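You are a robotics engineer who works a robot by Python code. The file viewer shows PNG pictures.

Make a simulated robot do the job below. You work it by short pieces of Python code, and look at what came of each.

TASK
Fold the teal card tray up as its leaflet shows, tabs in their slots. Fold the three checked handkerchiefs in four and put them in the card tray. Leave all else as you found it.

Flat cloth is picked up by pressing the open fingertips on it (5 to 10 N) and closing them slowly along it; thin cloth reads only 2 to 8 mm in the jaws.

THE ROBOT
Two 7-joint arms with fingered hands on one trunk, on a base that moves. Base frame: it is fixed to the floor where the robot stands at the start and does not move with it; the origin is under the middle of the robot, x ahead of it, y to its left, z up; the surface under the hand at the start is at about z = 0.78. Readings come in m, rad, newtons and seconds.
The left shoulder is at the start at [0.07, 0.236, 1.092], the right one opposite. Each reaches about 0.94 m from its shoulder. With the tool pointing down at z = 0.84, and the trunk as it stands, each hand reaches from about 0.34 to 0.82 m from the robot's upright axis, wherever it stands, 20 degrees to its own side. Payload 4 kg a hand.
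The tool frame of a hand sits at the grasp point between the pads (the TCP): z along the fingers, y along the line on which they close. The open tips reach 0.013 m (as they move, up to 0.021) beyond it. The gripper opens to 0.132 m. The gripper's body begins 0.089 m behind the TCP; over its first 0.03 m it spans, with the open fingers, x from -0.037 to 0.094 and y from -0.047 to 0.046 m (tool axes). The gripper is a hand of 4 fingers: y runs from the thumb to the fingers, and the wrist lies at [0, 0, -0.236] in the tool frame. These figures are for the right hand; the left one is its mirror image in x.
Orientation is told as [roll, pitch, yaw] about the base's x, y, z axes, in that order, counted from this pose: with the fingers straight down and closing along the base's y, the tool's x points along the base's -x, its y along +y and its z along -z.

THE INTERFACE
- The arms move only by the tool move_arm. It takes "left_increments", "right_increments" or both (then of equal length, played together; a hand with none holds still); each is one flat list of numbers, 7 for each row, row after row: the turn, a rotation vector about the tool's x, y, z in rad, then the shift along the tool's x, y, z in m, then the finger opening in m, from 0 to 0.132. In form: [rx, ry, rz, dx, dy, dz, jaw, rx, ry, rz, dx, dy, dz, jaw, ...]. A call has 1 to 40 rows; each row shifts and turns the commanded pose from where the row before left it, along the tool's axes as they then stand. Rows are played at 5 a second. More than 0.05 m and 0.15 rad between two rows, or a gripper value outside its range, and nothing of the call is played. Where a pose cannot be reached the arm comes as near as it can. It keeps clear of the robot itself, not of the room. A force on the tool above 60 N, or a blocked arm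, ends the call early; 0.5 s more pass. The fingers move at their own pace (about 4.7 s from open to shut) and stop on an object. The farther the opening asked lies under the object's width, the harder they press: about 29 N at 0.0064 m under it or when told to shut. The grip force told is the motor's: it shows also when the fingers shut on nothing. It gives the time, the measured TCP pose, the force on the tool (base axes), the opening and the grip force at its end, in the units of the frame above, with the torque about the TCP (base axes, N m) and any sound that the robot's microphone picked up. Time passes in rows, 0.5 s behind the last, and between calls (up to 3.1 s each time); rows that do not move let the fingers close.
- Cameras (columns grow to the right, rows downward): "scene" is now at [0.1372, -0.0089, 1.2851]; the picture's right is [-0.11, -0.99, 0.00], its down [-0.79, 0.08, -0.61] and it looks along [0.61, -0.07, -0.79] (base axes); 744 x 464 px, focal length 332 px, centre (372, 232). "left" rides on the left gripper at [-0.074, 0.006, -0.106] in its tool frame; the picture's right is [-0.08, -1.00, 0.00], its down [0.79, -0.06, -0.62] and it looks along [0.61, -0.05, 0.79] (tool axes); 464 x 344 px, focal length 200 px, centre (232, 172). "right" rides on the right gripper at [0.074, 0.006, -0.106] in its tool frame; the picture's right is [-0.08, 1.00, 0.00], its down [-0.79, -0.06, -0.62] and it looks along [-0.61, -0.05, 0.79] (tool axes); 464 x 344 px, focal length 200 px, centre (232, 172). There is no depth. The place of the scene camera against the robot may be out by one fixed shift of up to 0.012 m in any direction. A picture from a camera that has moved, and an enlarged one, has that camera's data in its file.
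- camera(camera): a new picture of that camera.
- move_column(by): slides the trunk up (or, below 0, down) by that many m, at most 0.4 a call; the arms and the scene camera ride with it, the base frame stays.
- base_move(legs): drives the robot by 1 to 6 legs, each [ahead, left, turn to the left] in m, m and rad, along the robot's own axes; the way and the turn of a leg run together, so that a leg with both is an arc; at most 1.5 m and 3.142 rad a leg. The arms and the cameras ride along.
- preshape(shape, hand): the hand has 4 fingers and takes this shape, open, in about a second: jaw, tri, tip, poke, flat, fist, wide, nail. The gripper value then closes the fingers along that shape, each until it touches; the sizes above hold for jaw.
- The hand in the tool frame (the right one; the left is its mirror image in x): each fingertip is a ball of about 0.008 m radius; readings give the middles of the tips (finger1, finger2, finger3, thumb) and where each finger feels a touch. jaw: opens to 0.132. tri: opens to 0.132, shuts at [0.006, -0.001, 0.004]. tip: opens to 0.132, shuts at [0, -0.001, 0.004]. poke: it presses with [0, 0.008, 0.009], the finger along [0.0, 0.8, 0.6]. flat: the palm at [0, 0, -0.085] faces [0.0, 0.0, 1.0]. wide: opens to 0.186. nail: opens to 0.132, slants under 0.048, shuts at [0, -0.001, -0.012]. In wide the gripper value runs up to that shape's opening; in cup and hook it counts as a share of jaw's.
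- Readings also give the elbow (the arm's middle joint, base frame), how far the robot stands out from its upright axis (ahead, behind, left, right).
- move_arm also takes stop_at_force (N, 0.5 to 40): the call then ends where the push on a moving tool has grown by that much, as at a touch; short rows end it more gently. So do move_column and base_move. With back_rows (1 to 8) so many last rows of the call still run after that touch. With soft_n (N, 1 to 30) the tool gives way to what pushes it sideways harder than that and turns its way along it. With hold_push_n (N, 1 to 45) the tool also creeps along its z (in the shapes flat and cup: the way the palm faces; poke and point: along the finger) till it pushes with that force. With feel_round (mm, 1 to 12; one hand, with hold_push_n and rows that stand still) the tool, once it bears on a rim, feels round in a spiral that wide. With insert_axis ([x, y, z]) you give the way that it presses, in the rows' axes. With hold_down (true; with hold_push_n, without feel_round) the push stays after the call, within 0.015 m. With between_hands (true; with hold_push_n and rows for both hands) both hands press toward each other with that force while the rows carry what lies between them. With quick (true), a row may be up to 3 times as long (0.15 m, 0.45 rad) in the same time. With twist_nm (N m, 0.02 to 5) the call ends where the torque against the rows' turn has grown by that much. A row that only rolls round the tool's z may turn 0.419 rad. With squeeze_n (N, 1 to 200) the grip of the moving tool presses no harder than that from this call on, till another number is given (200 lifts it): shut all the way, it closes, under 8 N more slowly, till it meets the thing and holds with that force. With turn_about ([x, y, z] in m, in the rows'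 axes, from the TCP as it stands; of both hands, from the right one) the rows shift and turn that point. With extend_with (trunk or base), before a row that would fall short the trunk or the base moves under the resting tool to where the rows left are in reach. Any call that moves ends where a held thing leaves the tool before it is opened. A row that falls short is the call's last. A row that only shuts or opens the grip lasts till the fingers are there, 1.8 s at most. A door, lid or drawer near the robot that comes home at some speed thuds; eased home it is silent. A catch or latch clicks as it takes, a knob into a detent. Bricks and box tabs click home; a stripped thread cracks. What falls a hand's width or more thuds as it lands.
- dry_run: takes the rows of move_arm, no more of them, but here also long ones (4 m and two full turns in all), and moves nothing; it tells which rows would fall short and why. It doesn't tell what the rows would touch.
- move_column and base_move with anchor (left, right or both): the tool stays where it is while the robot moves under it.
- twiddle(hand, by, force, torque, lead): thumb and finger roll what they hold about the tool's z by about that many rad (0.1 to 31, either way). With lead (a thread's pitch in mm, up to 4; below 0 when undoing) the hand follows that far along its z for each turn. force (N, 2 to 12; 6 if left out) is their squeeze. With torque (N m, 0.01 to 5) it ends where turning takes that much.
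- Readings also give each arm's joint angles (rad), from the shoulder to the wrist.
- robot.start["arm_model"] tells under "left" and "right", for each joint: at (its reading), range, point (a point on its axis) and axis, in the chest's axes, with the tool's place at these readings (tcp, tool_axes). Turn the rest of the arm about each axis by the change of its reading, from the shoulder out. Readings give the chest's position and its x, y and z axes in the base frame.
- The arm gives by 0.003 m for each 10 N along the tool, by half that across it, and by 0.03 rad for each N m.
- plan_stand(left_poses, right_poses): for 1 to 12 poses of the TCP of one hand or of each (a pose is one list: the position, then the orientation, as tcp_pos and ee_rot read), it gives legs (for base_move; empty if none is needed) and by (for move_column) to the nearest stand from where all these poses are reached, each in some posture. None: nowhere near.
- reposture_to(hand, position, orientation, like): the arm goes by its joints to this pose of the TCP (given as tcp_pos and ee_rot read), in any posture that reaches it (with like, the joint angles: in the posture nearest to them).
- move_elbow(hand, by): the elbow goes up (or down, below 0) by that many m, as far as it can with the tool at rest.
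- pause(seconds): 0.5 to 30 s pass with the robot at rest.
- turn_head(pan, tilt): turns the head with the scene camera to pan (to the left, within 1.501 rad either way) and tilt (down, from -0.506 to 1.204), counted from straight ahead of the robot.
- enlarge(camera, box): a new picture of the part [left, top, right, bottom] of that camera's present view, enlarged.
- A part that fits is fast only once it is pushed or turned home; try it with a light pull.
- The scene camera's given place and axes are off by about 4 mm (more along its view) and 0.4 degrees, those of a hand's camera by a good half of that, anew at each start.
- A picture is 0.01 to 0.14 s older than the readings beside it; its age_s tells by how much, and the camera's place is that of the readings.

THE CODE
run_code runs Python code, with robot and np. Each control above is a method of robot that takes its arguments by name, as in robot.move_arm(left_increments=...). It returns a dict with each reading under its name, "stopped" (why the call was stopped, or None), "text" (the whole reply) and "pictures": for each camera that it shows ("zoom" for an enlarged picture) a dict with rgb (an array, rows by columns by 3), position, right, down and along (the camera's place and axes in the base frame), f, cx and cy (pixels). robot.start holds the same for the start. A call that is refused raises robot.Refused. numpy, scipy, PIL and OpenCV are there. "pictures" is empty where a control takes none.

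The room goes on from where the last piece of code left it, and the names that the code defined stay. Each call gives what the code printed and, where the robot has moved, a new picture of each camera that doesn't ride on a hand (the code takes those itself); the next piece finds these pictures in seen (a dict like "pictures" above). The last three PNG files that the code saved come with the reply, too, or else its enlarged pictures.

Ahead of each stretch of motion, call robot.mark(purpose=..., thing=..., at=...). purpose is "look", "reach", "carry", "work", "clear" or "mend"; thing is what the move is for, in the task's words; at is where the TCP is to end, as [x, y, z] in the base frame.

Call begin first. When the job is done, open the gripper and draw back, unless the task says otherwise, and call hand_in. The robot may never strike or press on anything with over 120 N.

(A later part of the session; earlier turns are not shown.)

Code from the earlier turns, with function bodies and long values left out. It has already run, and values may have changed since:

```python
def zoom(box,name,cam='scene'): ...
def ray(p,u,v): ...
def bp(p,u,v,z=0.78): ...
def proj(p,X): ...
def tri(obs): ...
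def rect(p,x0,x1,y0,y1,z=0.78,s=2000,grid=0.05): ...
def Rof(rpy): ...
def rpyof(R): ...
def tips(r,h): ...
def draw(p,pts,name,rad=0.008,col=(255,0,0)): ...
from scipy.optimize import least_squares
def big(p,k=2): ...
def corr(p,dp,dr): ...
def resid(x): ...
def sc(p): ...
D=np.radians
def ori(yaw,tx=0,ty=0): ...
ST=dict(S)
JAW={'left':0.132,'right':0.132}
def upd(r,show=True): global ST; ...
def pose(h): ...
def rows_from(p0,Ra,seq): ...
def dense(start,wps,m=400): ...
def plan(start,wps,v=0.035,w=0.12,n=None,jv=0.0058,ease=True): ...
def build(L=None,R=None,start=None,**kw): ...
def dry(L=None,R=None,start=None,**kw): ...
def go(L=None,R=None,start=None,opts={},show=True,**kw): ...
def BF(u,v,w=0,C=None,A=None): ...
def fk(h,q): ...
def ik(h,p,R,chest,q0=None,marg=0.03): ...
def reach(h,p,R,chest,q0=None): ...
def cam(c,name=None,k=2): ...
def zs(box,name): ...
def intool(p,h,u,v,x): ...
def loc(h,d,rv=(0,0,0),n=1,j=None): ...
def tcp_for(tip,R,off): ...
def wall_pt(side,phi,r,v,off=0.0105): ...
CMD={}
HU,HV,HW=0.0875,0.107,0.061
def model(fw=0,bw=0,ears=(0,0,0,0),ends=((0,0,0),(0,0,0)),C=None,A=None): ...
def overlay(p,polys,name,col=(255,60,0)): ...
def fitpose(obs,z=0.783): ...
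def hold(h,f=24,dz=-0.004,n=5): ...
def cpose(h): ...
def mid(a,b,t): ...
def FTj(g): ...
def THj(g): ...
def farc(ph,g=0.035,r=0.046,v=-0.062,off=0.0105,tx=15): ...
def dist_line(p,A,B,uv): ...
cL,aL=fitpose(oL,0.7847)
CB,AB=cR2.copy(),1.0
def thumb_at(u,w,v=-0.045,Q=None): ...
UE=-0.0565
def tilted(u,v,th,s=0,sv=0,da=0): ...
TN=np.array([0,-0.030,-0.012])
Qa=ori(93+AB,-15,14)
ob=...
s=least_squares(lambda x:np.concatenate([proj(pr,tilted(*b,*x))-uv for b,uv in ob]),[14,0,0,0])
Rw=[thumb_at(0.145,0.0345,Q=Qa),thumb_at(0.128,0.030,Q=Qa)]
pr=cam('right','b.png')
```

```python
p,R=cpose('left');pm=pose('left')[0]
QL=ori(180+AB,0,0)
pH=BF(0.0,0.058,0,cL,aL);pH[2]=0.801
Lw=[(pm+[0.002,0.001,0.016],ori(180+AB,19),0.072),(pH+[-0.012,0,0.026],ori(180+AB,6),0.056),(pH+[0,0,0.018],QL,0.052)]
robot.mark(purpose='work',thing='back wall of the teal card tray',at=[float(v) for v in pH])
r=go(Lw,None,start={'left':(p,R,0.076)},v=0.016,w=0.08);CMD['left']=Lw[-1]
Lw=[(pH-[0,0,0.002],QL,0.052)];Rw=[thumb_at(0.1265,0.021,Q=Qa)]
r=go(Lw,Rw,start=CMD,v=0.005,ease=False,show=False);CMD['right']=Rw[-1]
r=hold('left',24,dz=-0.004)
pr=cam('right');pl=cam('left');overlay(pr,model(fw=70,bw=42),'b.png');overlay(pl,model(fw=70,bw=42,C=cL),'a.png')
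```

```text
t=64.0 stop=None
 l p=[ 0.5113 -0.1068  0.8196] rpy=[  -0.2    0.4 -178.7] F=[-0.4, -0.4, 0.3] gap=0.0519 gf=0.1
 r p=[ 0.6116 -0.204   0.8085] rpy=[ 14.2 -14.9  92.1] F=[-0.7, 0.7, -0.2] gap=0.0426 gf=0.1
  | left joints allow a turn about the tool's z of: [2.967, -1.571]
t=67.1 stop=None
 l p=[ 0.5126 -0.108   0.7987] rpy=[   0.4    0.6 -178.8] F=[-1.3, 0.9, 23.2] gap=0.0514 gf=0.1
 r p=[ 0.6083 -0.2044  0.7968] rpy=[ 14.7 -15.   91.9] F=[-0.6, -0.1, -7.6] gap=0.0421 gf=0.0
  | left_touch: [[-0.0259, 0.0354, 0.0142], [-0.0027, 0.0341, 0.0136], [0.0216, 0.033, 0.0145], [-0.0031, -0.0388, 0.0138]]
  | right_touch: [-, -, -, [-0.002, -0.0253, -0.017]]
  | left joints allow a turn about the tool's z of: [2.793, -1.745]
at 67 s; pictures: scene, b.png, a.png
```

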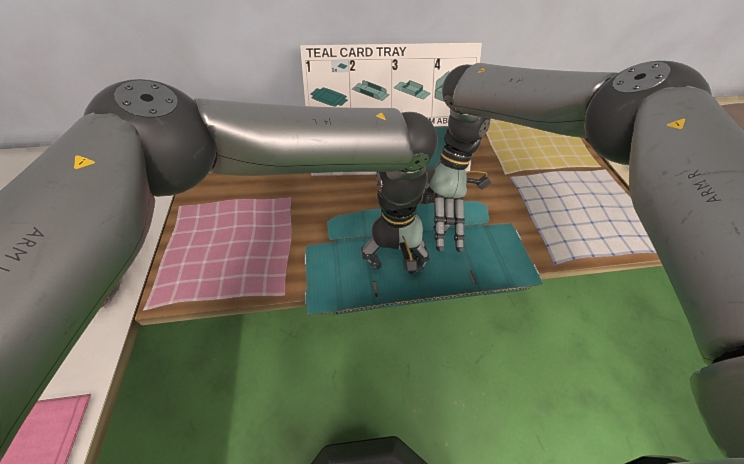

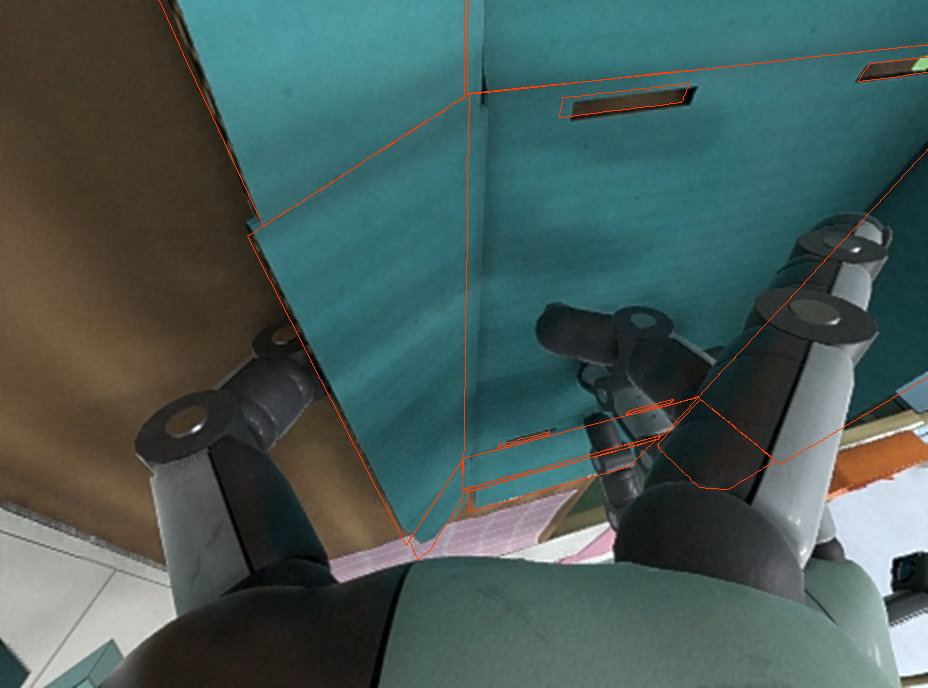

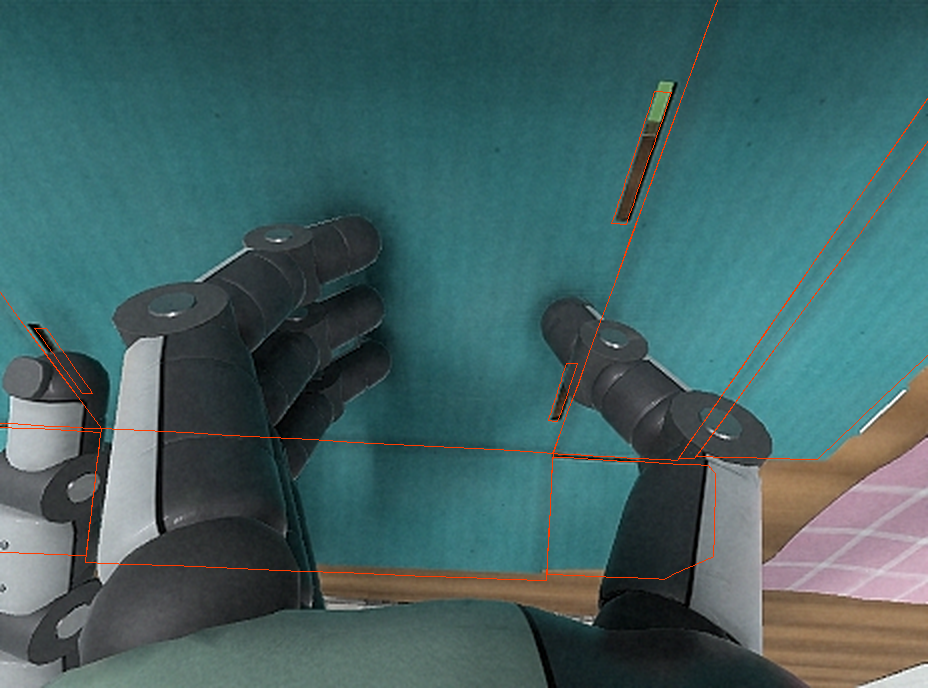

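```python
CB=CB+[-0.002,0.0005,0]
def barc(ph,r=0.046,v=-0.047,tx=-13):
    Q=ori(94+AB,tx,14);return (wall_pt(1,ph,r,v,0.0100)-Q@TN,Q,0.044)
w=[barc(50,0.044,tx=-14),barc(65),barc(80,tx=-11),barc(95,tx=-9),barc(110,tx=-7),barc(126,tx=-6)]
dry(None,w,start={'right':CMD['right']})
r=go(R=w,start={'right':CMD['right']},v=0.008,ease=False);CMD['right']=w[-1]
pr=cam('right');pl=cam('left');overlay(pr,model(fw=70,bw=125),'b.png');overlay(pl,model(fw=70,bw=125,C=cL),'a.png')
```

```text
2 rows: every row is in reach
right fingertips at the last pose, as now bent (base frame): [[0.452, -0.241, 0.828], [0.522, -0.212, 0.828], [0.448, -0.197, 0.84], [0.583, -0.206, 0.823]]
t=69.4 stop=None
 l p=[ 0.5119 -0.1092  0.7987] rpy=[   0.6    0.4 -179.1] F=[-0.7, -2.5, 23.3] gap=0.0527 gf=0.0
 r p=[ 0.5525 -0.2057  0.8171] rpy=[  4.4 -14.8  94.4] F=[4.8, 0.2, 1.2] gap=0.0423 gf=0.0
  | left_touch: [[-0.0245, 0.0341, 0.0142], [-0.0031, 0.0343, 0.0142], [0.0226, 0.0374, 0.0145], [-0.0021, -0.0399, 0.0139]]
  | right_touch: [-, -, -, [0.0063, -0.0254, -0.0019]]
  | right joints allow a turn about the tool's z of: [3.84, -2.443]
at 69 s; pictures: scene, b.png, a.png
```

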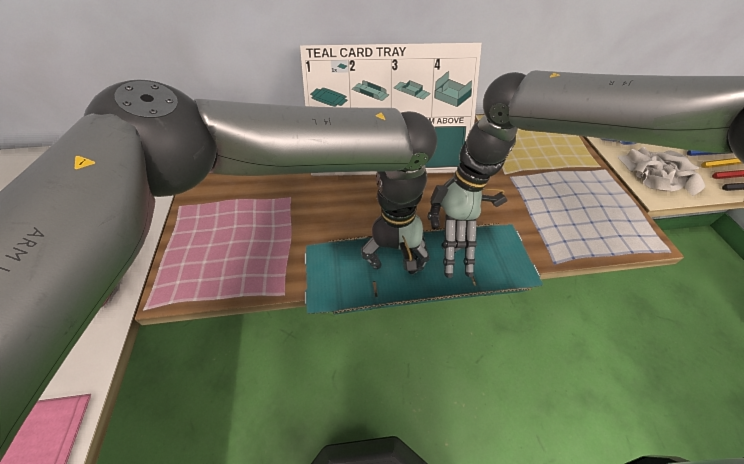

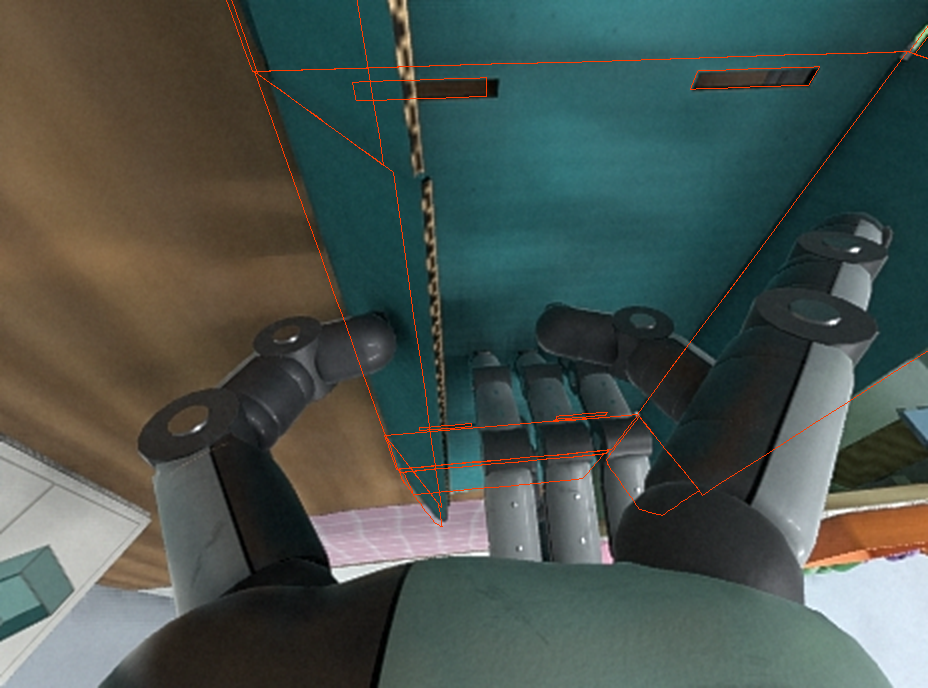

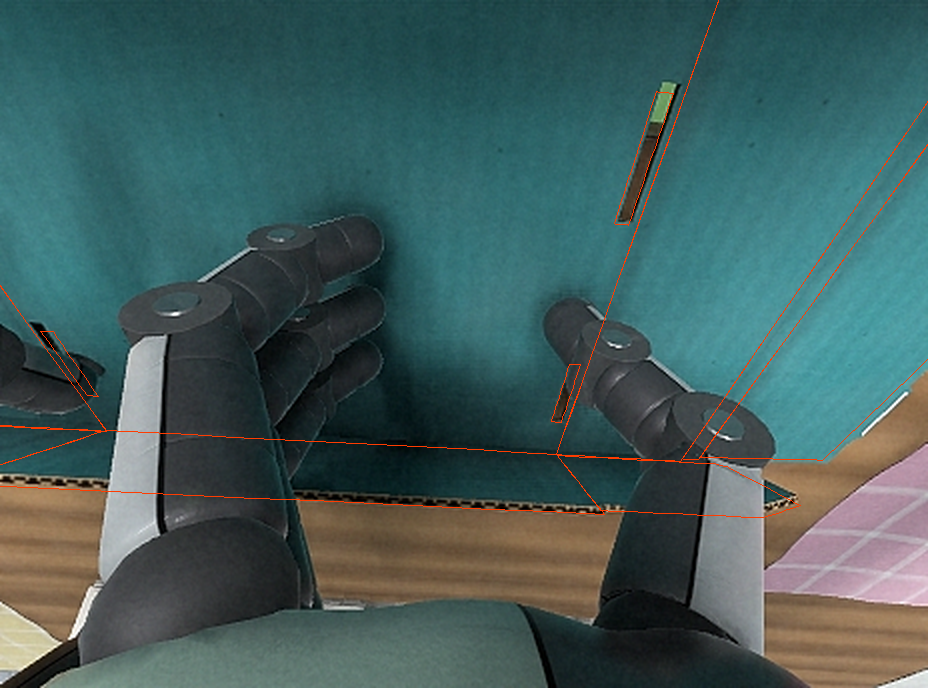

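```python
Qe=ori(91,-3,12)
e0=(BF(0.085,-0.150,0.050),Qe,0.044)
w=[barc(105,0.048,-0.052,tx=-6),barc(80,0.05,-0.068,tx=-5),barc(62,0.054,-0.10,tx=-4),(BF(0.100,-0.150,0.042),Qe,0.044)]
robot.mark(purpose='reach',thing='back right ear of the teal card tray',at=[float(v) for v in w[-1][0]])
print([x[0] for x in w])
r=go(R=w,start={'right':CMD['right']},v=0.016);CMD['right']=w[-1]
r=upd(robot.preshape(shape='jaw',hand='right'));JAW['right']=0.132;CMD['right']=(*CMD['right'][:2],0.132)
pr=cam('right');pl=cam('left');overlay(pr,model(fw=70,bw=70),'b.png');overlay(pl,model(fw=70,bw=70,C=cL),'a.png')
```

```text
[array([ 0.567 , -0.2096,  0.8213]), array([ 0.5887, -0.2251,  0.8194]), array([ 0.6051, -0.2568,  0.8143]), array([ 0.6154, -0.3072,  0.825 ])]
t=72.8 stop=None
 l p=[ 0.512  -0.1089  0.7986] rpy=[   0.4    0.2 -179.1] F=[0.5, -2.2, 23.2] gap=0.0522 gf=0.1
 r p=[ 0.6156 -0.3084  0.8237] rpy=[  3.1 -12.1  90.6] F=[-0.8, 0.6, 0.1] gap=0.0425 gf=0.0
  | left_touch: [[-0.0234, 0.0337, 0.0142], [0.0, 0.0359, 0.0142], [0.0222, 0.0332, 0.0151], [-0.0017, -0.04, 0.0147]]
  | right joints allow a turn about the tool's z of: [4.189, -2.269]
t=73.7 stop=None
 l p=[ 0.512  -0.1094  0.7989] rpy=[   0.4    0.3 -179.1] F=[0.0, -2.7, 23.4] gap=0.0517 gf=0.2
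 r p=[ 0.6153 -0.3087  0.8236] rpy=[  3.  -12.1  90.6] F=[-0.7, 0.3, 0.0] gap=0.1279 gf=0.0
  | left_touch: [[-0.0246, 0.0342, 0.0153], [-0.0006, 0.0352, 0.0152], [0.0215, 0.0341, 0.0151], [-0.0023, -0.0406, 0.0138]]
at 74 s; pictures: scene, b.png, a.png
```

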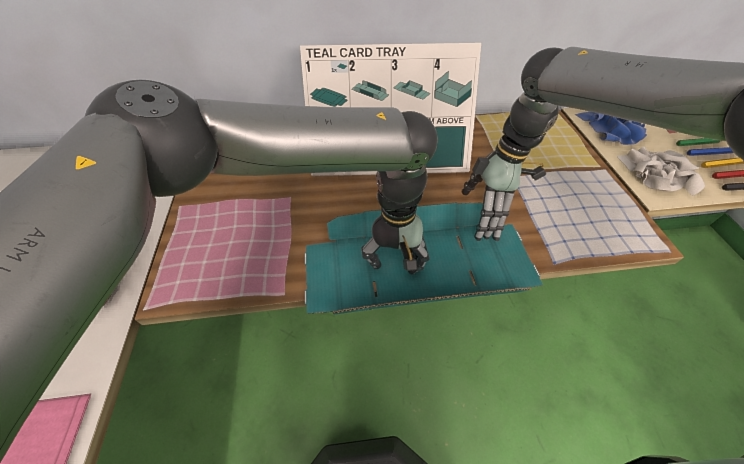

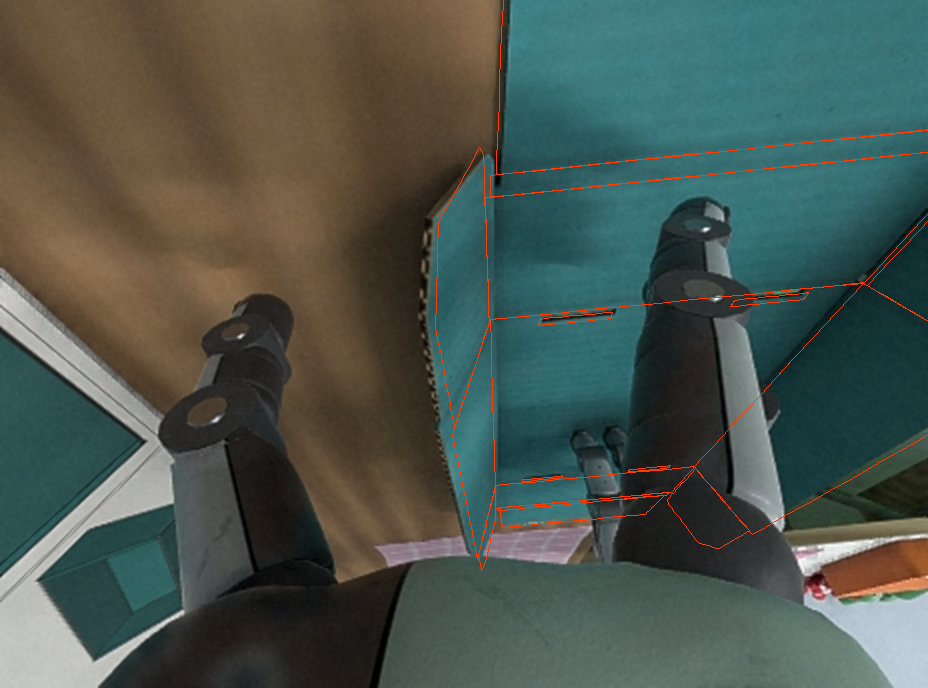

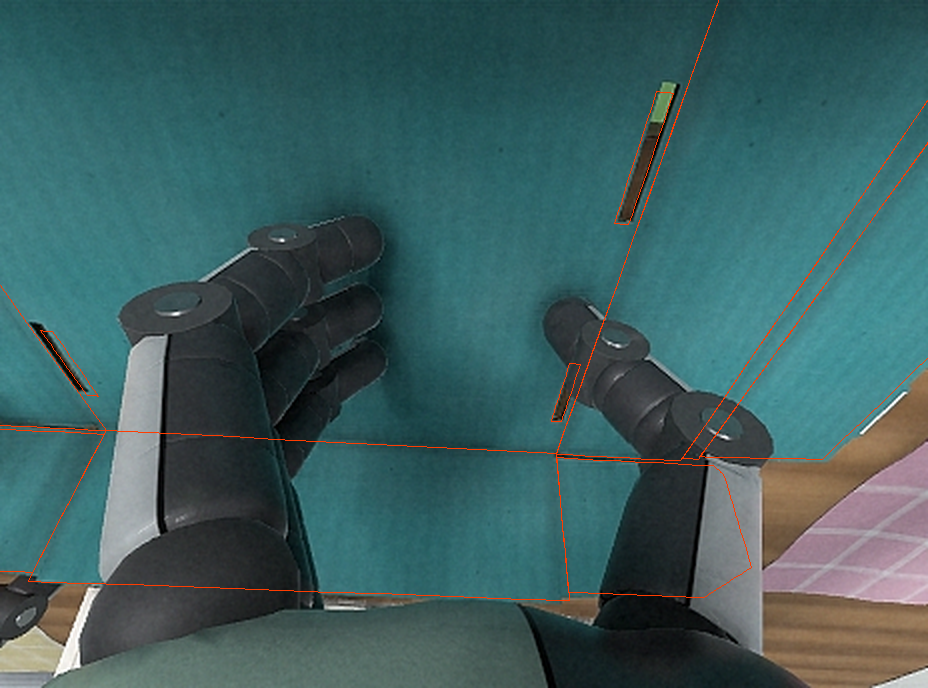

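```python
def ear_pt(su,sv,e,ph=68,s=0.060,h=0.028,off=0.0115,C=None):
    a=D(ph);d=np.array([su*np.cos(a),0,np.sin(a)]);n=np.array([-su*np.sin(a),0,np.cos(a)]);ev=np.array([0,sv,0.]);e=D(e)
    q=np.array([su*HU,sv*HV,0])+h*d+s*(ev*np.cos(e)+n*np.sin(e))+off*(ev*np.sin(e)-n*np.cos(e))
    return BF(*q,C)
def tipw(X,Q,g,kind,x=0):
    o=THj(g) if kind=='t' else FTj(g)+[x,0,0]
    return (np.array(X)-Q@o,Q,g)
Qe=ori(90+AB,0,10)
es=[-6,15,35,55,75,95,112,128];gs=np.linspace(0.095,0.034,len(es))
w=[tipw(ear_pt(1,-1,e,71 if 0<e<70 else 67,h=0.029-0.00006*e),Qe,g,'t') for e,g in zip(es,gs)]
robot.mark(purpose='work',thing='back right ear of the teal card tray',at=[float(v) for v in w[-1][0]])
print(np.array([x[0] for x in w]))
r=go(R=w,start={'right':CMD['right']},v=0.012,jv=0.005,ease=False);CMD['right']=w[-1]
pr=cam('right');pl=cam('left');M=model(fw=70,bw=67,ears=(0,0,0,128));overlay(pr,M,'b.png')
z=zs([380,170,580,320],'c.png')
```

```text
[[ 0.5745 -0.3241  0.8069]
 [ 0.5561 -0.3269  0.8148]
 [ 0.5405 -0.322   0.8204]
 [ 0.5277 -0.3103  0.825 ]
 [ 0.5226 -0.2932  0.8309]
 [ 0.5208 -0.2728  0.832 ]
 [ 0.5252 -0.2547  0.8308]
 [ 0.534  -0.2385  0.8277]]
t=78.2 stop=None
 l p=[ 0.512  -0.1093  0.7988] rpy=[   0.3    0.2 -179.1] F=[0.8, -3.4, 23.7] gap=0.0529 gf=0.1
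 r p=[ 0.534  -0.2397  0.8269] rpy=[ -0.1 -10.2  90.8] F=[-0.6, -0.7, 0.1] gap=0.0307 gf=0.1
  | left_touch: [[-0.0242, 0.0344, 0.0138], [-0.001, 0.0372, 0.0135], -, [-0.001, -0.0402, 0.0142]]
  | right_touch: [-, -, -, [-0.0061, -0.0305, 0.0063]]
  | right joints allow a turn about the tool's z of: [3.665, -2.443]
at 79 s; pictures: scene, b.png, c.png
```

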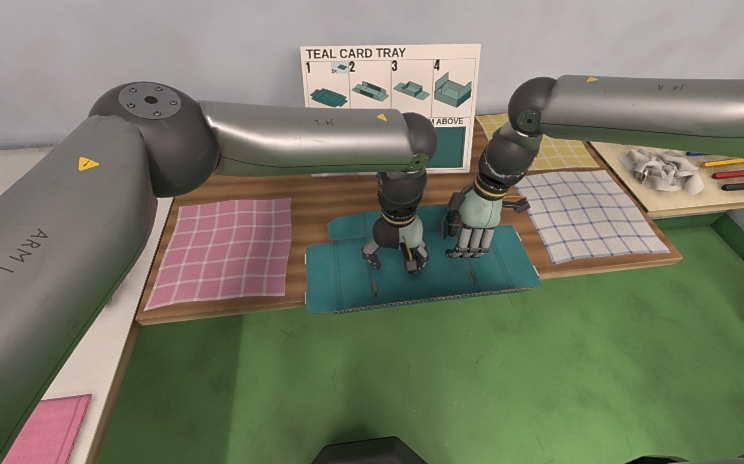

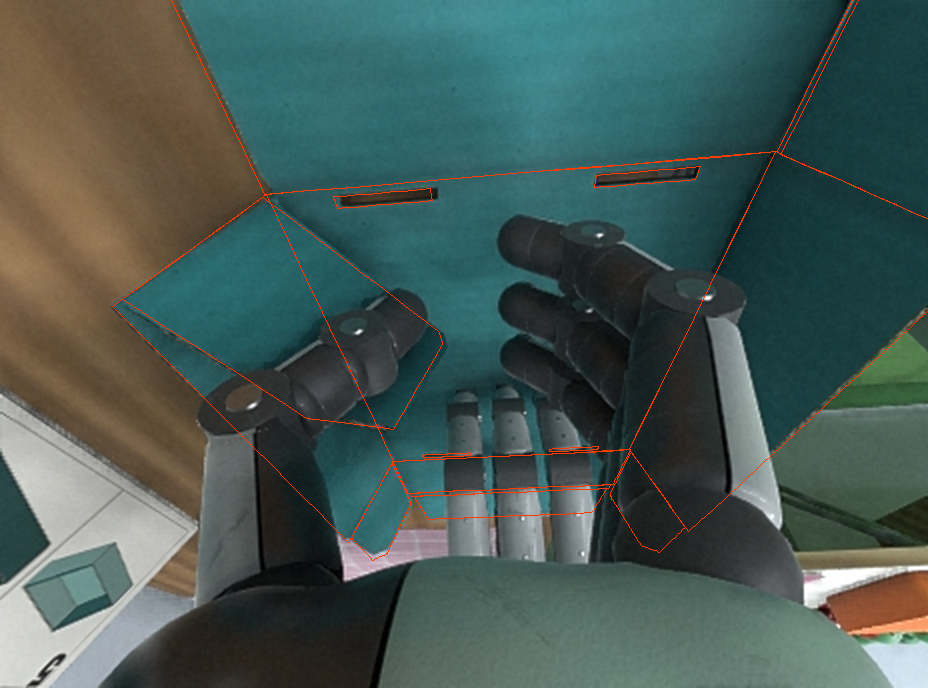

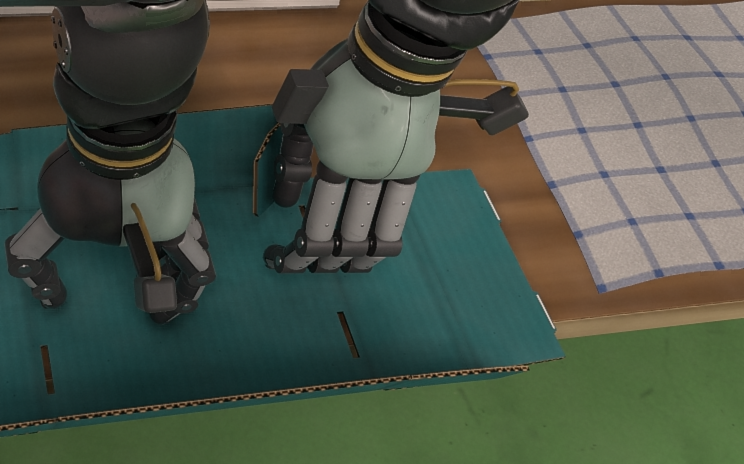

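```python
g=0.032
w=[tipw(ear_pt(1,-1,95,h=0.025),Qe,g,'t'),tipw(ear_pt(1,-1,58,s=0.07,h=0.032),Qe,g,'t'),
   tipw(BF(-0.060,-0.170,0.070),Qe,g,'f',-0.023),tipw(BF(-0.118,-0.172,0.070),Qe,g,'f',-0.023),tipw(BF(-0.128,-0.168,0.045),Qe,g,'f',-0.023),
   tipw(ear_pt(-1,-1,-8,70,s=0.058,h=0.030),Qe,g,'f',-0.023)]
robot.mark(purpose='reach',thing='front right ear of the teal card tray',at=[float(v) for v in w[-1][0]])
dry(None,w)
r=go(R=w,start={'right':CMD['right']},v=0.022);CMD['right']=w[-1]
pr=cam('right');M=model(fw=70,bw=67,ears=(0,0,0,70));overlay(pr,M,'b.png')
```

```text
10 rows: every row is in reach
right fingertips at the last pose, as now bent (base frame): [[0.4, -0.37, 0.797], [0.4, -0.347, 0.801], [0.399, -0.324, 0.805], [0.453, -0.346, 0.802]]
t=82.2 stop=None
 l p=[ 0.512  -0.1092  0.7988] rpy=[   0.6    0.1 -179. ] F=[1.4, -2.5, 23.4] gap=0.0526 gf=0.0
 r p=[ 0.4239 -0.3481  0.8042] rpy=[ -0.1 -10.   90.8] F=[-0.5, 0.0, 0.3] gap=0.0316 gf=0.0
  | left_touch: [[-0.0223, 0.0346, 0.0155], [-0.0002, 0.0356, 0.0145], [0.0223, 0.0339, 0.0152], [0.0007, -0.0401, 0.0136]]
  | right joints allow a turn about the tool's z of: [3.84, -2.094]
at 82 s; pictures: scene, b.png
```

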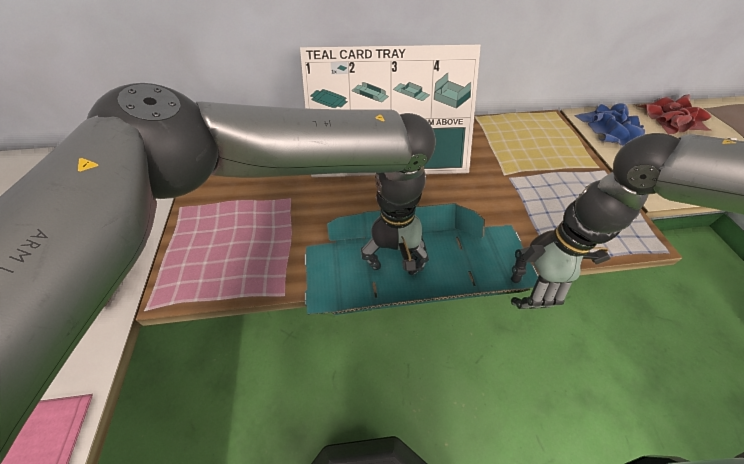

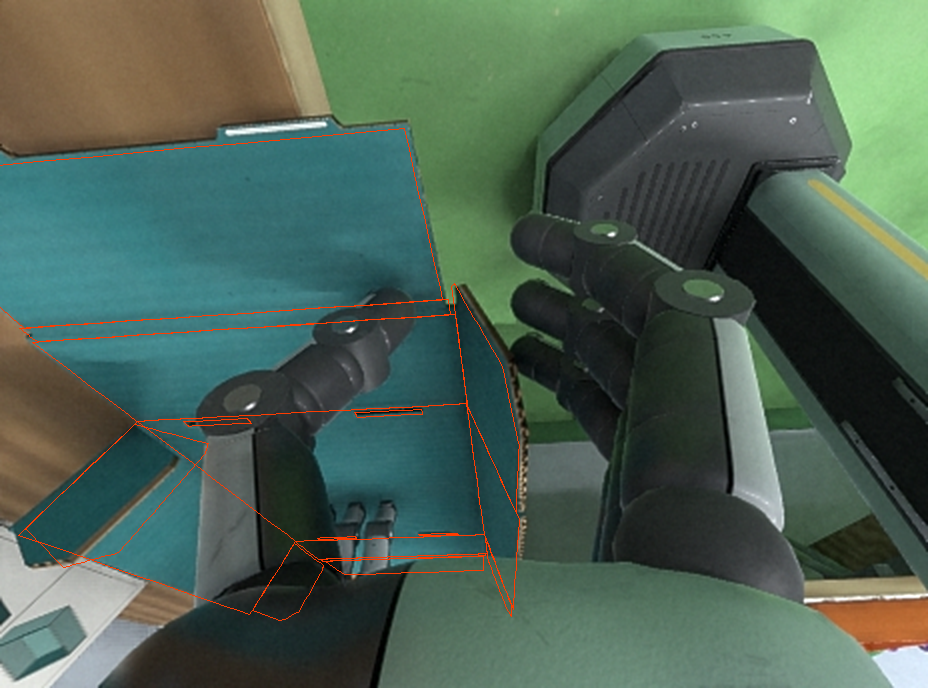

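```python
for bw in (62,65,68):
  for e in (50,55,60,65,70):
    M=model(fw=70,bw=bw,ears=(0,0,0,e));print(bw,e,proj(pr,M['BR'][2]).round(),proj(pr,M['BR'][3]).round(),proj(pr,M['BR'][5]).round())
z=zoom([0,190,130,300],'a.png','right')
es=[10,30,50,70,90,108,124,138]
w=[tipw(ear_pt(-1,-1,e,73 if 0<e<70 else 69,s=0.058,h=0.030-0.00005*e),Qe,g,'f',-0.023) for e in es]
robot.mark(purpose='work',thing='front right ear of the teal card tray',at=[float(v) for v in w[-1][0]])
r=go(R=w,start={'right':CMD['right']},v=0.012,ease=False);CMD['right']=w[-1]
pr=cam('right');M=model(fw=70,bw=67,ears=(0,138,0,60));overlay(pr,M,'b.png')
z=zs([380,170,580,320],'c.png')
```

```text
62 50 [126. 422.] [  5. 524.] [ 19. 524.]
62 55 [144. 434.] [ 29. 537.] [ 19. 524.]
62 60 [161. 446.] [ 51. 548.] [ 19. 524.]
62 65 [176. 457.] [ 73. 558.] [ 19. 524.]
62 70 [191. 467.] [ 93. 568.] [ 19. 524.]
65 50 [135. 415.] [ 21. 518.] [ 23. 527.]
65 55 [153. 427.] [ 45. 529.] [ 23. 527.]
65 60 [170. 438.] [ 67. 540.] [ 23. 527.]
65 65 [185. 449.] [ 88. 550.] [ 23. 527.]
65 70 [200. 459.] [108. 559.] [ 23. 527.]
68 50 [143. 408.] [ 36. 510.] [ 27. 530.]
68 55 [161. 419.] [ 60. 521.] [ 27. 530.]
68 60 [178. 430.] [ 83. 532.] [ 27. 530.]
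68 65 [194. 441.] [104. 541.] [ 27. 530.]
68 70 [208. 451.] [123. 550.] [ 27. 530.]
t=85.5 stop=None
 l p=[ 0.512  -0.1094  0.7987] rpy=[   0.3    0.2 -179. ] F=[0.7, -3.3, 23.3] gap=0.0523 gf=0.0
 r p=[ 0.4867 -0.2556  0.8215] rpy=[ -0.1 -10.2  90.9] F=[-0.1, -0.4, 0.5] gap=0.0314 gf=0.0
  | left_touch: [[-0.0236, 0.0347, 0.0142], [-0.0014, 0.0341, 0.0134], [0.0213, 0.0334, 0.014], [-0.0001, -0.0397, 0.0139]]
  | right_touch: [-, -, [-0.0282, 0.0452, -0.007], -]
  | right joints allow a turn about the tool's z of: [3.665, -2.443]
at 86 s; pictures: scene, a.png, b.png, c.png
```

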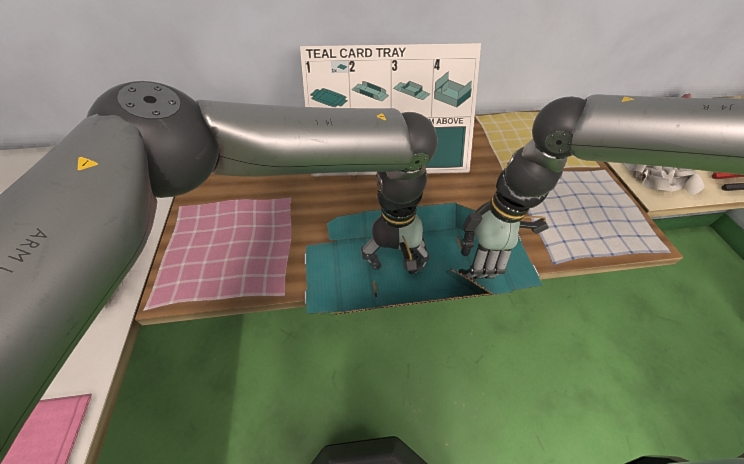

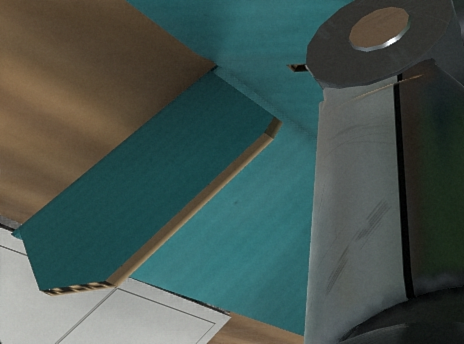

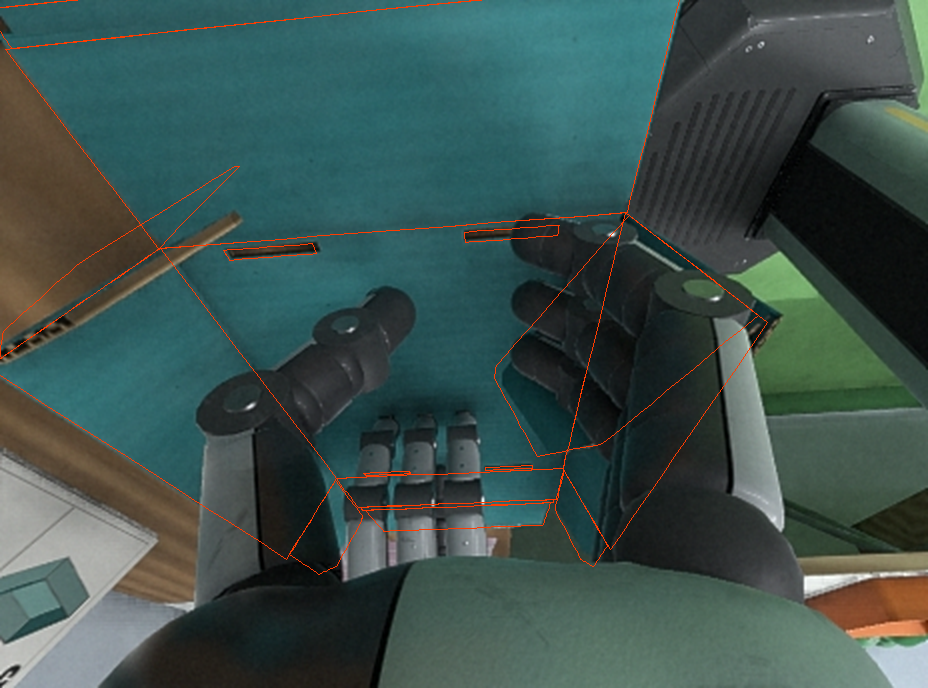

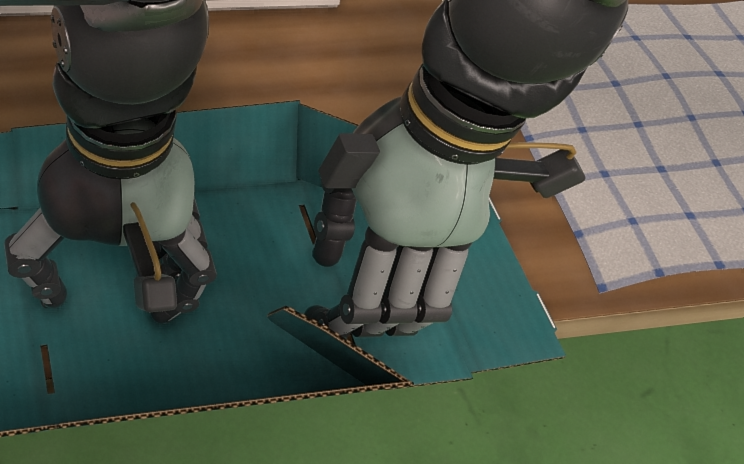

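```python
w=[tipw(ear_pt(-1,-1,e,69,s=0.060,h=hh),Qe,g,'f',-0.023) for e,hh in((110,0.026),(85,0.03),(62,0.042))]+[(BF(-0.03,-0.165,0.10),ori(80,0,8),0.036)]
robot.mark(purpose='clear',thing='front right ear of the teal card tray',at=[float(v) for v in w[-1][0]])
r=go(R=w,start={'right':CMD['right']},v=0.02,show=False);CMD['right']=w[-1]
cL=cL+[-0.002,0,0]
QR0=ori(AB,0,0);pRH=BF(0,-0.056,0);pRH[2]=0.803
Rw=[(BF(-0.01,-0.12,0.105),ori(45,0,4),0.045),(pRH+[0,-0.005,0.045],ori(8,0,0),0.052),(pRH,QR0,0.052)]
QeL=ori(90+AB,0,-10)
p,R=cpose('left');pm=pose('left')[0]
Lw=[(pm+[0,0.002,0.02],R,0.052),(BF(0.02,0.125,0.08,cL),ori(145,0,-4),0.044),tipw(BF(0.115,0.168,0.075,cL),ori(100,0,-9),0.036,'t'),tipw(BF(0.132,0.168,0.052,cL),QeL,0.034,'t'),tipw(ear_pt(1,1,-8,65,h=0.030,C=cL),QeL,0.034,'t')]
robot.mark(purpose='reach',thing='back left ear of the teal card tray',at=[float(v) for v in Lw[-1][0]])
dry(Lw,Rw)
```

```text
17 rows: every row is in reach
left fingertips at the last pose, as now bent (base frame): [[0.564, 0.025, 0.788], [0.566, 0.003, 0.792], [0.567, -0.02, 0.796], [0.635, 0.004, 0.793]]
right fingertips at the last pose, as now bent (base frame): [[0.492, -0.19, 0.798], [0.515, -0.189, 0.798], [0.538, -0.189, 0.798], [0.515, -0.242, 0.799]]
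at 88 s; pictures: scene
```

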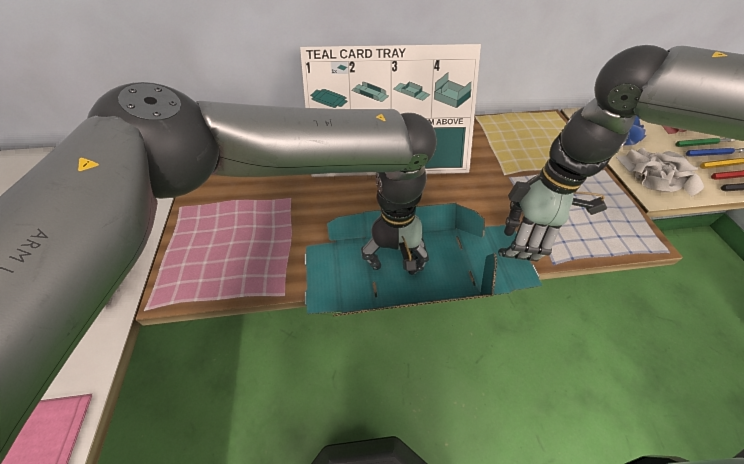

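```python
r=go(Lw,Rw,start={'left':(p,R,0.052),'right':CMD['right']},v=0.024);CMD['left']=Lw[-1];CMD['right']=Rw[-1]
r=hold('right',16,dz=-0.005,n=4)
pr=cam('right');pl=cam('left');M=model(fw=69,bw=65,ears=(0,70,0,68));overlay(pr,M,'b.png');overlay(pl,model(fw=69,bw=65,ears=(0,70,0,68),C=cL),'a.png')
```

```text
t=92.8 stop=None
 l p=[0.6008 0.004  0.8071] rpy=[ 0.2  9.6 90.9] F=[0.1, -0.2, 0.2] gap=0.0370 gf=0.2
 r p=[ 0.5152 -0.2165  0.8016] rpy=[0.  0.2 1. ] F=[-0.5, 0.3, 0.4] gap=0.0512 gf=0.0
  | left joints allow a turn about the tool's z of: [2.967, -3.665]
  | right joints allow a turn about the tool's z of: [1.92, -4.189]
t=94.3 stop=None
 l p=[0.6    0.004  0.8077] rpy=[ 0.2  9.6 90.9] F=[-0.2, -0.5, 0.3] gap=0.0370 gf=0.1
 r p=[ 0.515  -0.2163  0.8002] rpy=[ 0.8 -0.2  1.2] F=[-3.4, -2.5, 15.3] gap=0.0511 gf=0.0
  | right_touch: [[0.0205, 0.034, 0.0145], [-0.0023, 0.0323, 0.0153], [-0.025, 0.0338, 0.014], -]
  | right joints allow a turn about the tool's z of: [1.92, -4.189]
at 94 s; pictures: scene, b.png, a.png
```

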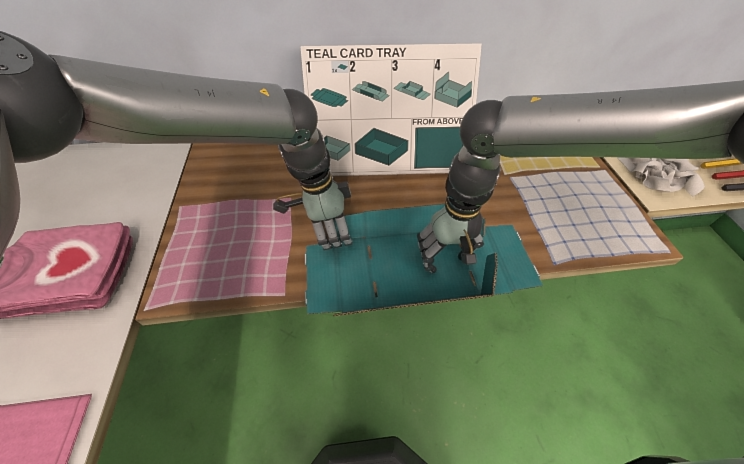

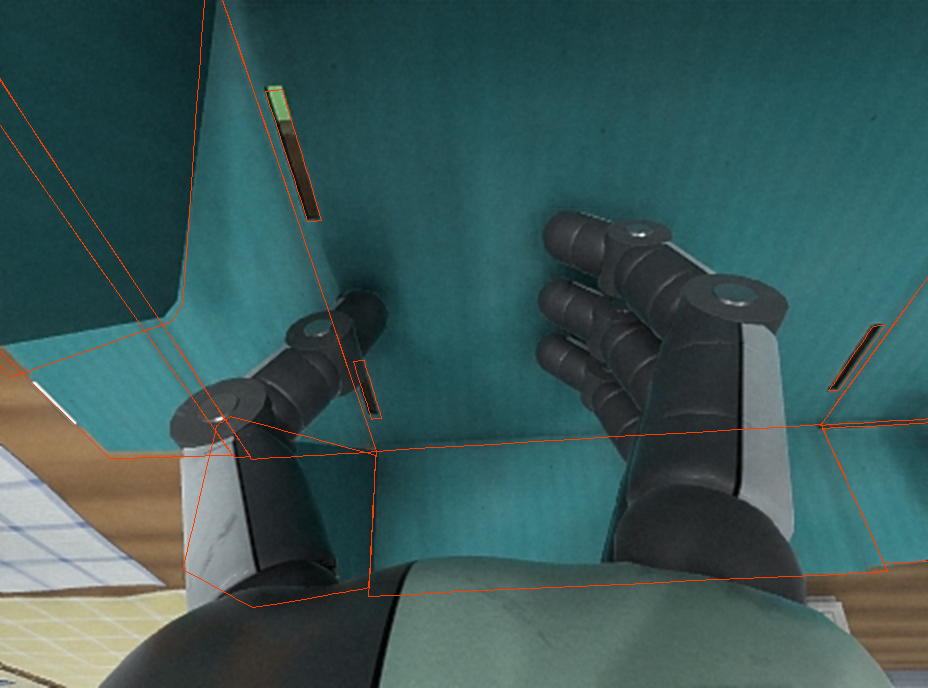

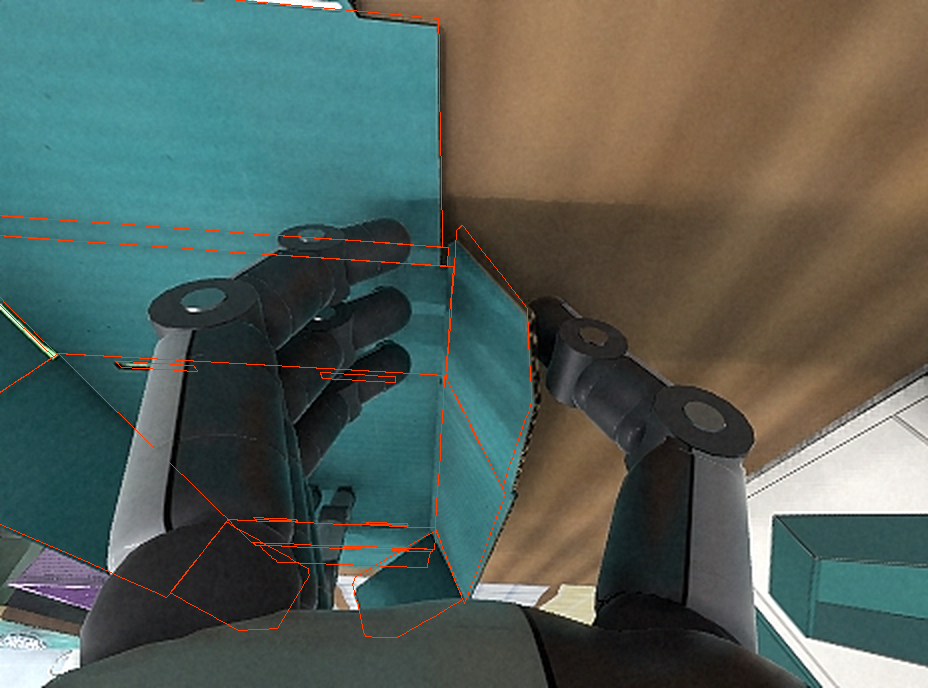

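```python
cL[2]=0.7845;CB[2]=0.7855;g=0.034
es=[10,30,50,70,90,108,124,136]
w=[tipw(ear_pt(1,1,e,69 if 0<e<70 else 65,h=0.029-0.00006*e,C=cL),QeL,g,'t') for e in es]
robot.mark(purpose='work',thing='back left ear of the teal card tray',at=[float(v) for v in w[-1][0]])
r=go(L=w,start={'left':CMD['left']},v=0.014,ease=False);CMD['left']=w[-1]
pl=cam('left');overlay(pl,model(fw=69,bw=65,ears=(0,70,136,68),C=cL),'a.png')
w=[tipw(ear_pt(1,1,95,65,h=0.025,C=cL),QeL,g,'t'),tipw(ear_pt(1,1,58,65,s=0.07,h=0.032,C=cL),QeL,g,'t'),
   tipw(BF(-0.060,0.170,0.070,cL),QeL,g,'f',0.023),tipw(BF(-0.118,0.172,0.070,cL),QeL,g,'f',0.023),tipw(BF(-0.128,0.168,0.045,cL),QeL,g,'f',0.023),
   tipw(ear_pt(-1,1,-8,69,s=0.058,h=0.030,C=cL),QeL,g,'f',0.023)]
robot.mark(purpose='reach',thing='front left ear of the teal card tray',at=[float(v) for v in w[-1][0]])
dry(w)
r=go(L=w,start={'left':CMD['left']},v=0.022);CMD['left']=w[-1]
pl=cam('left');overlay(pl,model(fw=69,bw=65,ears=(0,70,68,68),C=cL),'b.png')
```

```text
t=97.2 stop=None
 l p=[ 0.5343 -0.0907  0.8303] rpy=[ 0.2  9.5 90.9] F=[-0.6, 0.4, 0.6] gap=0.0367 gf=0.0
 r p=[ 0.515  -0.2159  0.8002] rpy=[ 0.9 -0.3  1.1] F=[-1.5, -2.0, 15.6] gap=0.0515 gf=0.0
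  | left_touch: [-, -, -, [0.0057, -0.0355, 0.0066]]
  | right_touch: [[0.0213, 0.0336, 0.0162], [-0.0011, 0.0351, 0.0157], [-0.0238, 0.0342, 0.0149], [-0.0034, -0.0398, 0.0142]]
  | left joints allow a turn about the tool's z of: [3.316, -3.316]
10 rows: every row is in reach
left fingertips at the last pose, as now bent (base frame): [[0.39, 0.04, 0.796], [0.391, 0.018, 0.801], [0.391, -0.005, 0.805], [0.443, 0.019, 0.802]]
t=101.5 stop=None
 l p=[0.4159 0.0217 0.8088] rpy=[ 0.1  9.6 90.8] F=[-0.3, -0.4, 0.4] gap=0.0349 gf=0.0
 r p=[ 0.515  -0.216   0.8005] rpy=[ 0.5 -0.4  1. ] F=[-1.7, -2.9, 17.0] gap=0.0498 gf=0.0
  | right_touch: [-, [-0.001, 0.034, 0.0146], [-0.0235, 0.0354, 0.0153], [-0.0005, -0.0386, 0.0147]]
  | left joints allow a turn about the tool's z of: [3.316, -2.967]
at 101 s; pictures: scene, a.png, b.png
```

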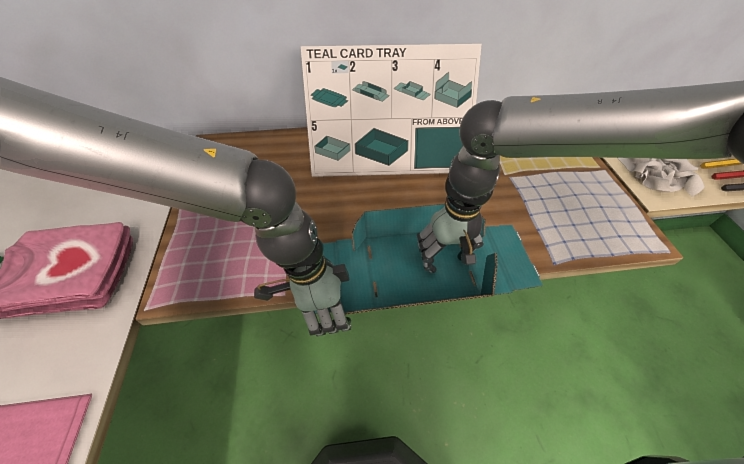

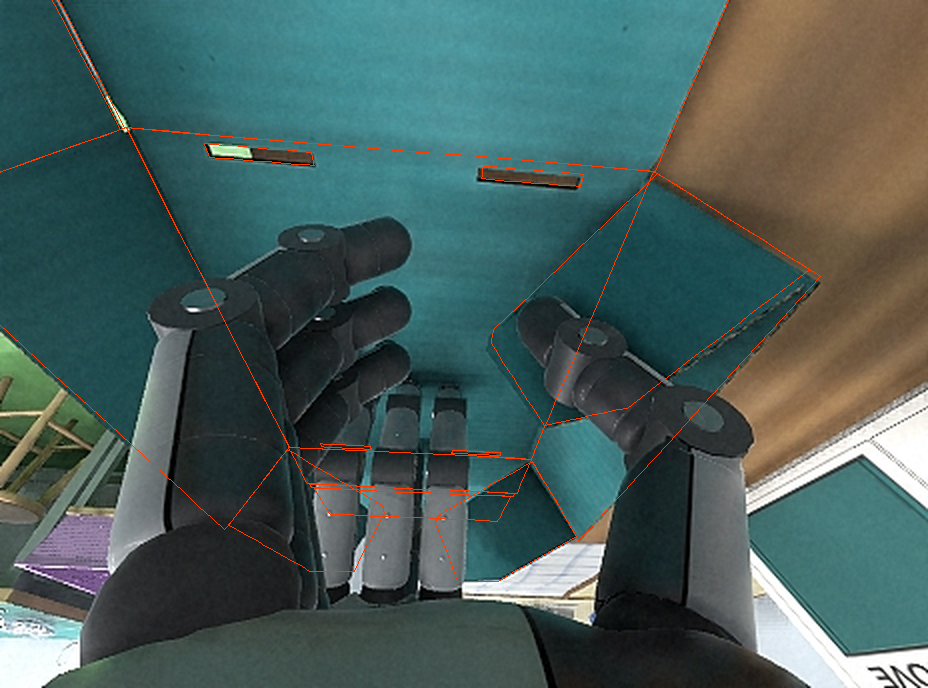

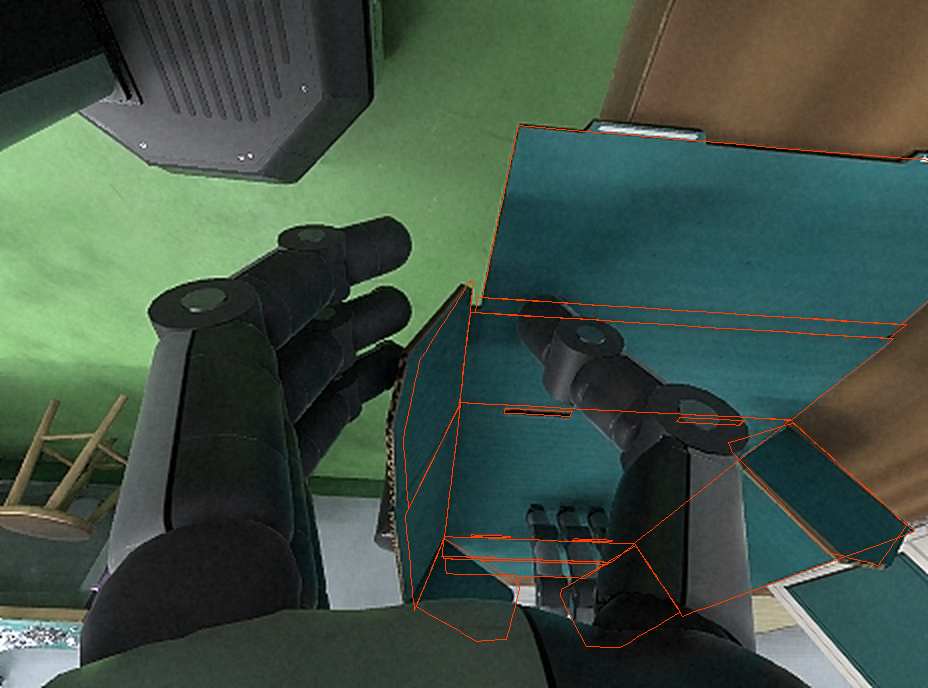

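```python
es=[10,30,50,70,90,108,122,132]
w=[tipw(ear_pt(-1,1,e,72 if 0<e<70 else 68,s=0.058,h=0.030-0.00005*e,C=cL),QeL,g,'f',0.023) for e in es]
robot.mark(purpose='work',thing='front left ear of the teal card tray',at=[float(v) for v in w[-1][0]])
r=go(L=w,start={'left':CMD['left']},v=0.014,ease=False);CMD['left']=w[-1]
def endw(sv,u,s,wz,tau,g,kind='t',C=None):
    Q=ori((180 if sv>0 else 0)+AB,0,-sv*tau)
    return tipw(BF(u,sv*(HV+s),wz,C),Q,g,kind)
w=[tipw(ear_pt(-1,1,e,68,s=0.060,h=hh,C=cL),QeL,g,'f',0.023) for e,hh in((110,0.026),(85,0.03),(62,0.042))]+[(BF(-0.04,0.185,0.085,cL),ori(115,0,-16),0.035),
   endw(1,-0.069,0.148,0.035,36,0.035,C=cL),endw(1,-0.069,0.150,-0.012,40,0.035,C=cL)]
w[4]=(w[4][0],ori(172,0,-36),0.035)
robot.mark(purpose='reach',thing='left end flap of the teal card tray',at=[float(v) for v in w[-1][0]])
dry(w)
```

```text
t=104.2 stop=None
 l p=[ 0.4845 -0.0634  0.8281] rpy=[ 0.1  9.6 90.8] F=[0.3, 0.0, 0.5] gap=0.0346 gf=0.0
 r p=[ 0.5149 -0.2153  0.8001] rpy=[ 0.6 -0.3  1. ] F=[-1.7, -1.4, 15.3] gap=0.0522 gf=0.1
  | left_touch: [-, -, [0.0288, 0.0447, -0.0081], -]
  | right_touch: [-, [-0.0016, 0.033, 0.0142], [-0.0242, 0.0346, 0.0143], -]
  | left joints allow a turn about the tool's z of: [3.316, -3.142]
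18 rows: every row is in reach
left fingertips at the last pose, as now bent (base frame): [[0.415, 0.05, 0.804], [0.438, 0.05, 0.804], [0.461, 0.05, 0.804], [0.437, 0.09, 0.771]]
at 104 s; pictures: scene
```

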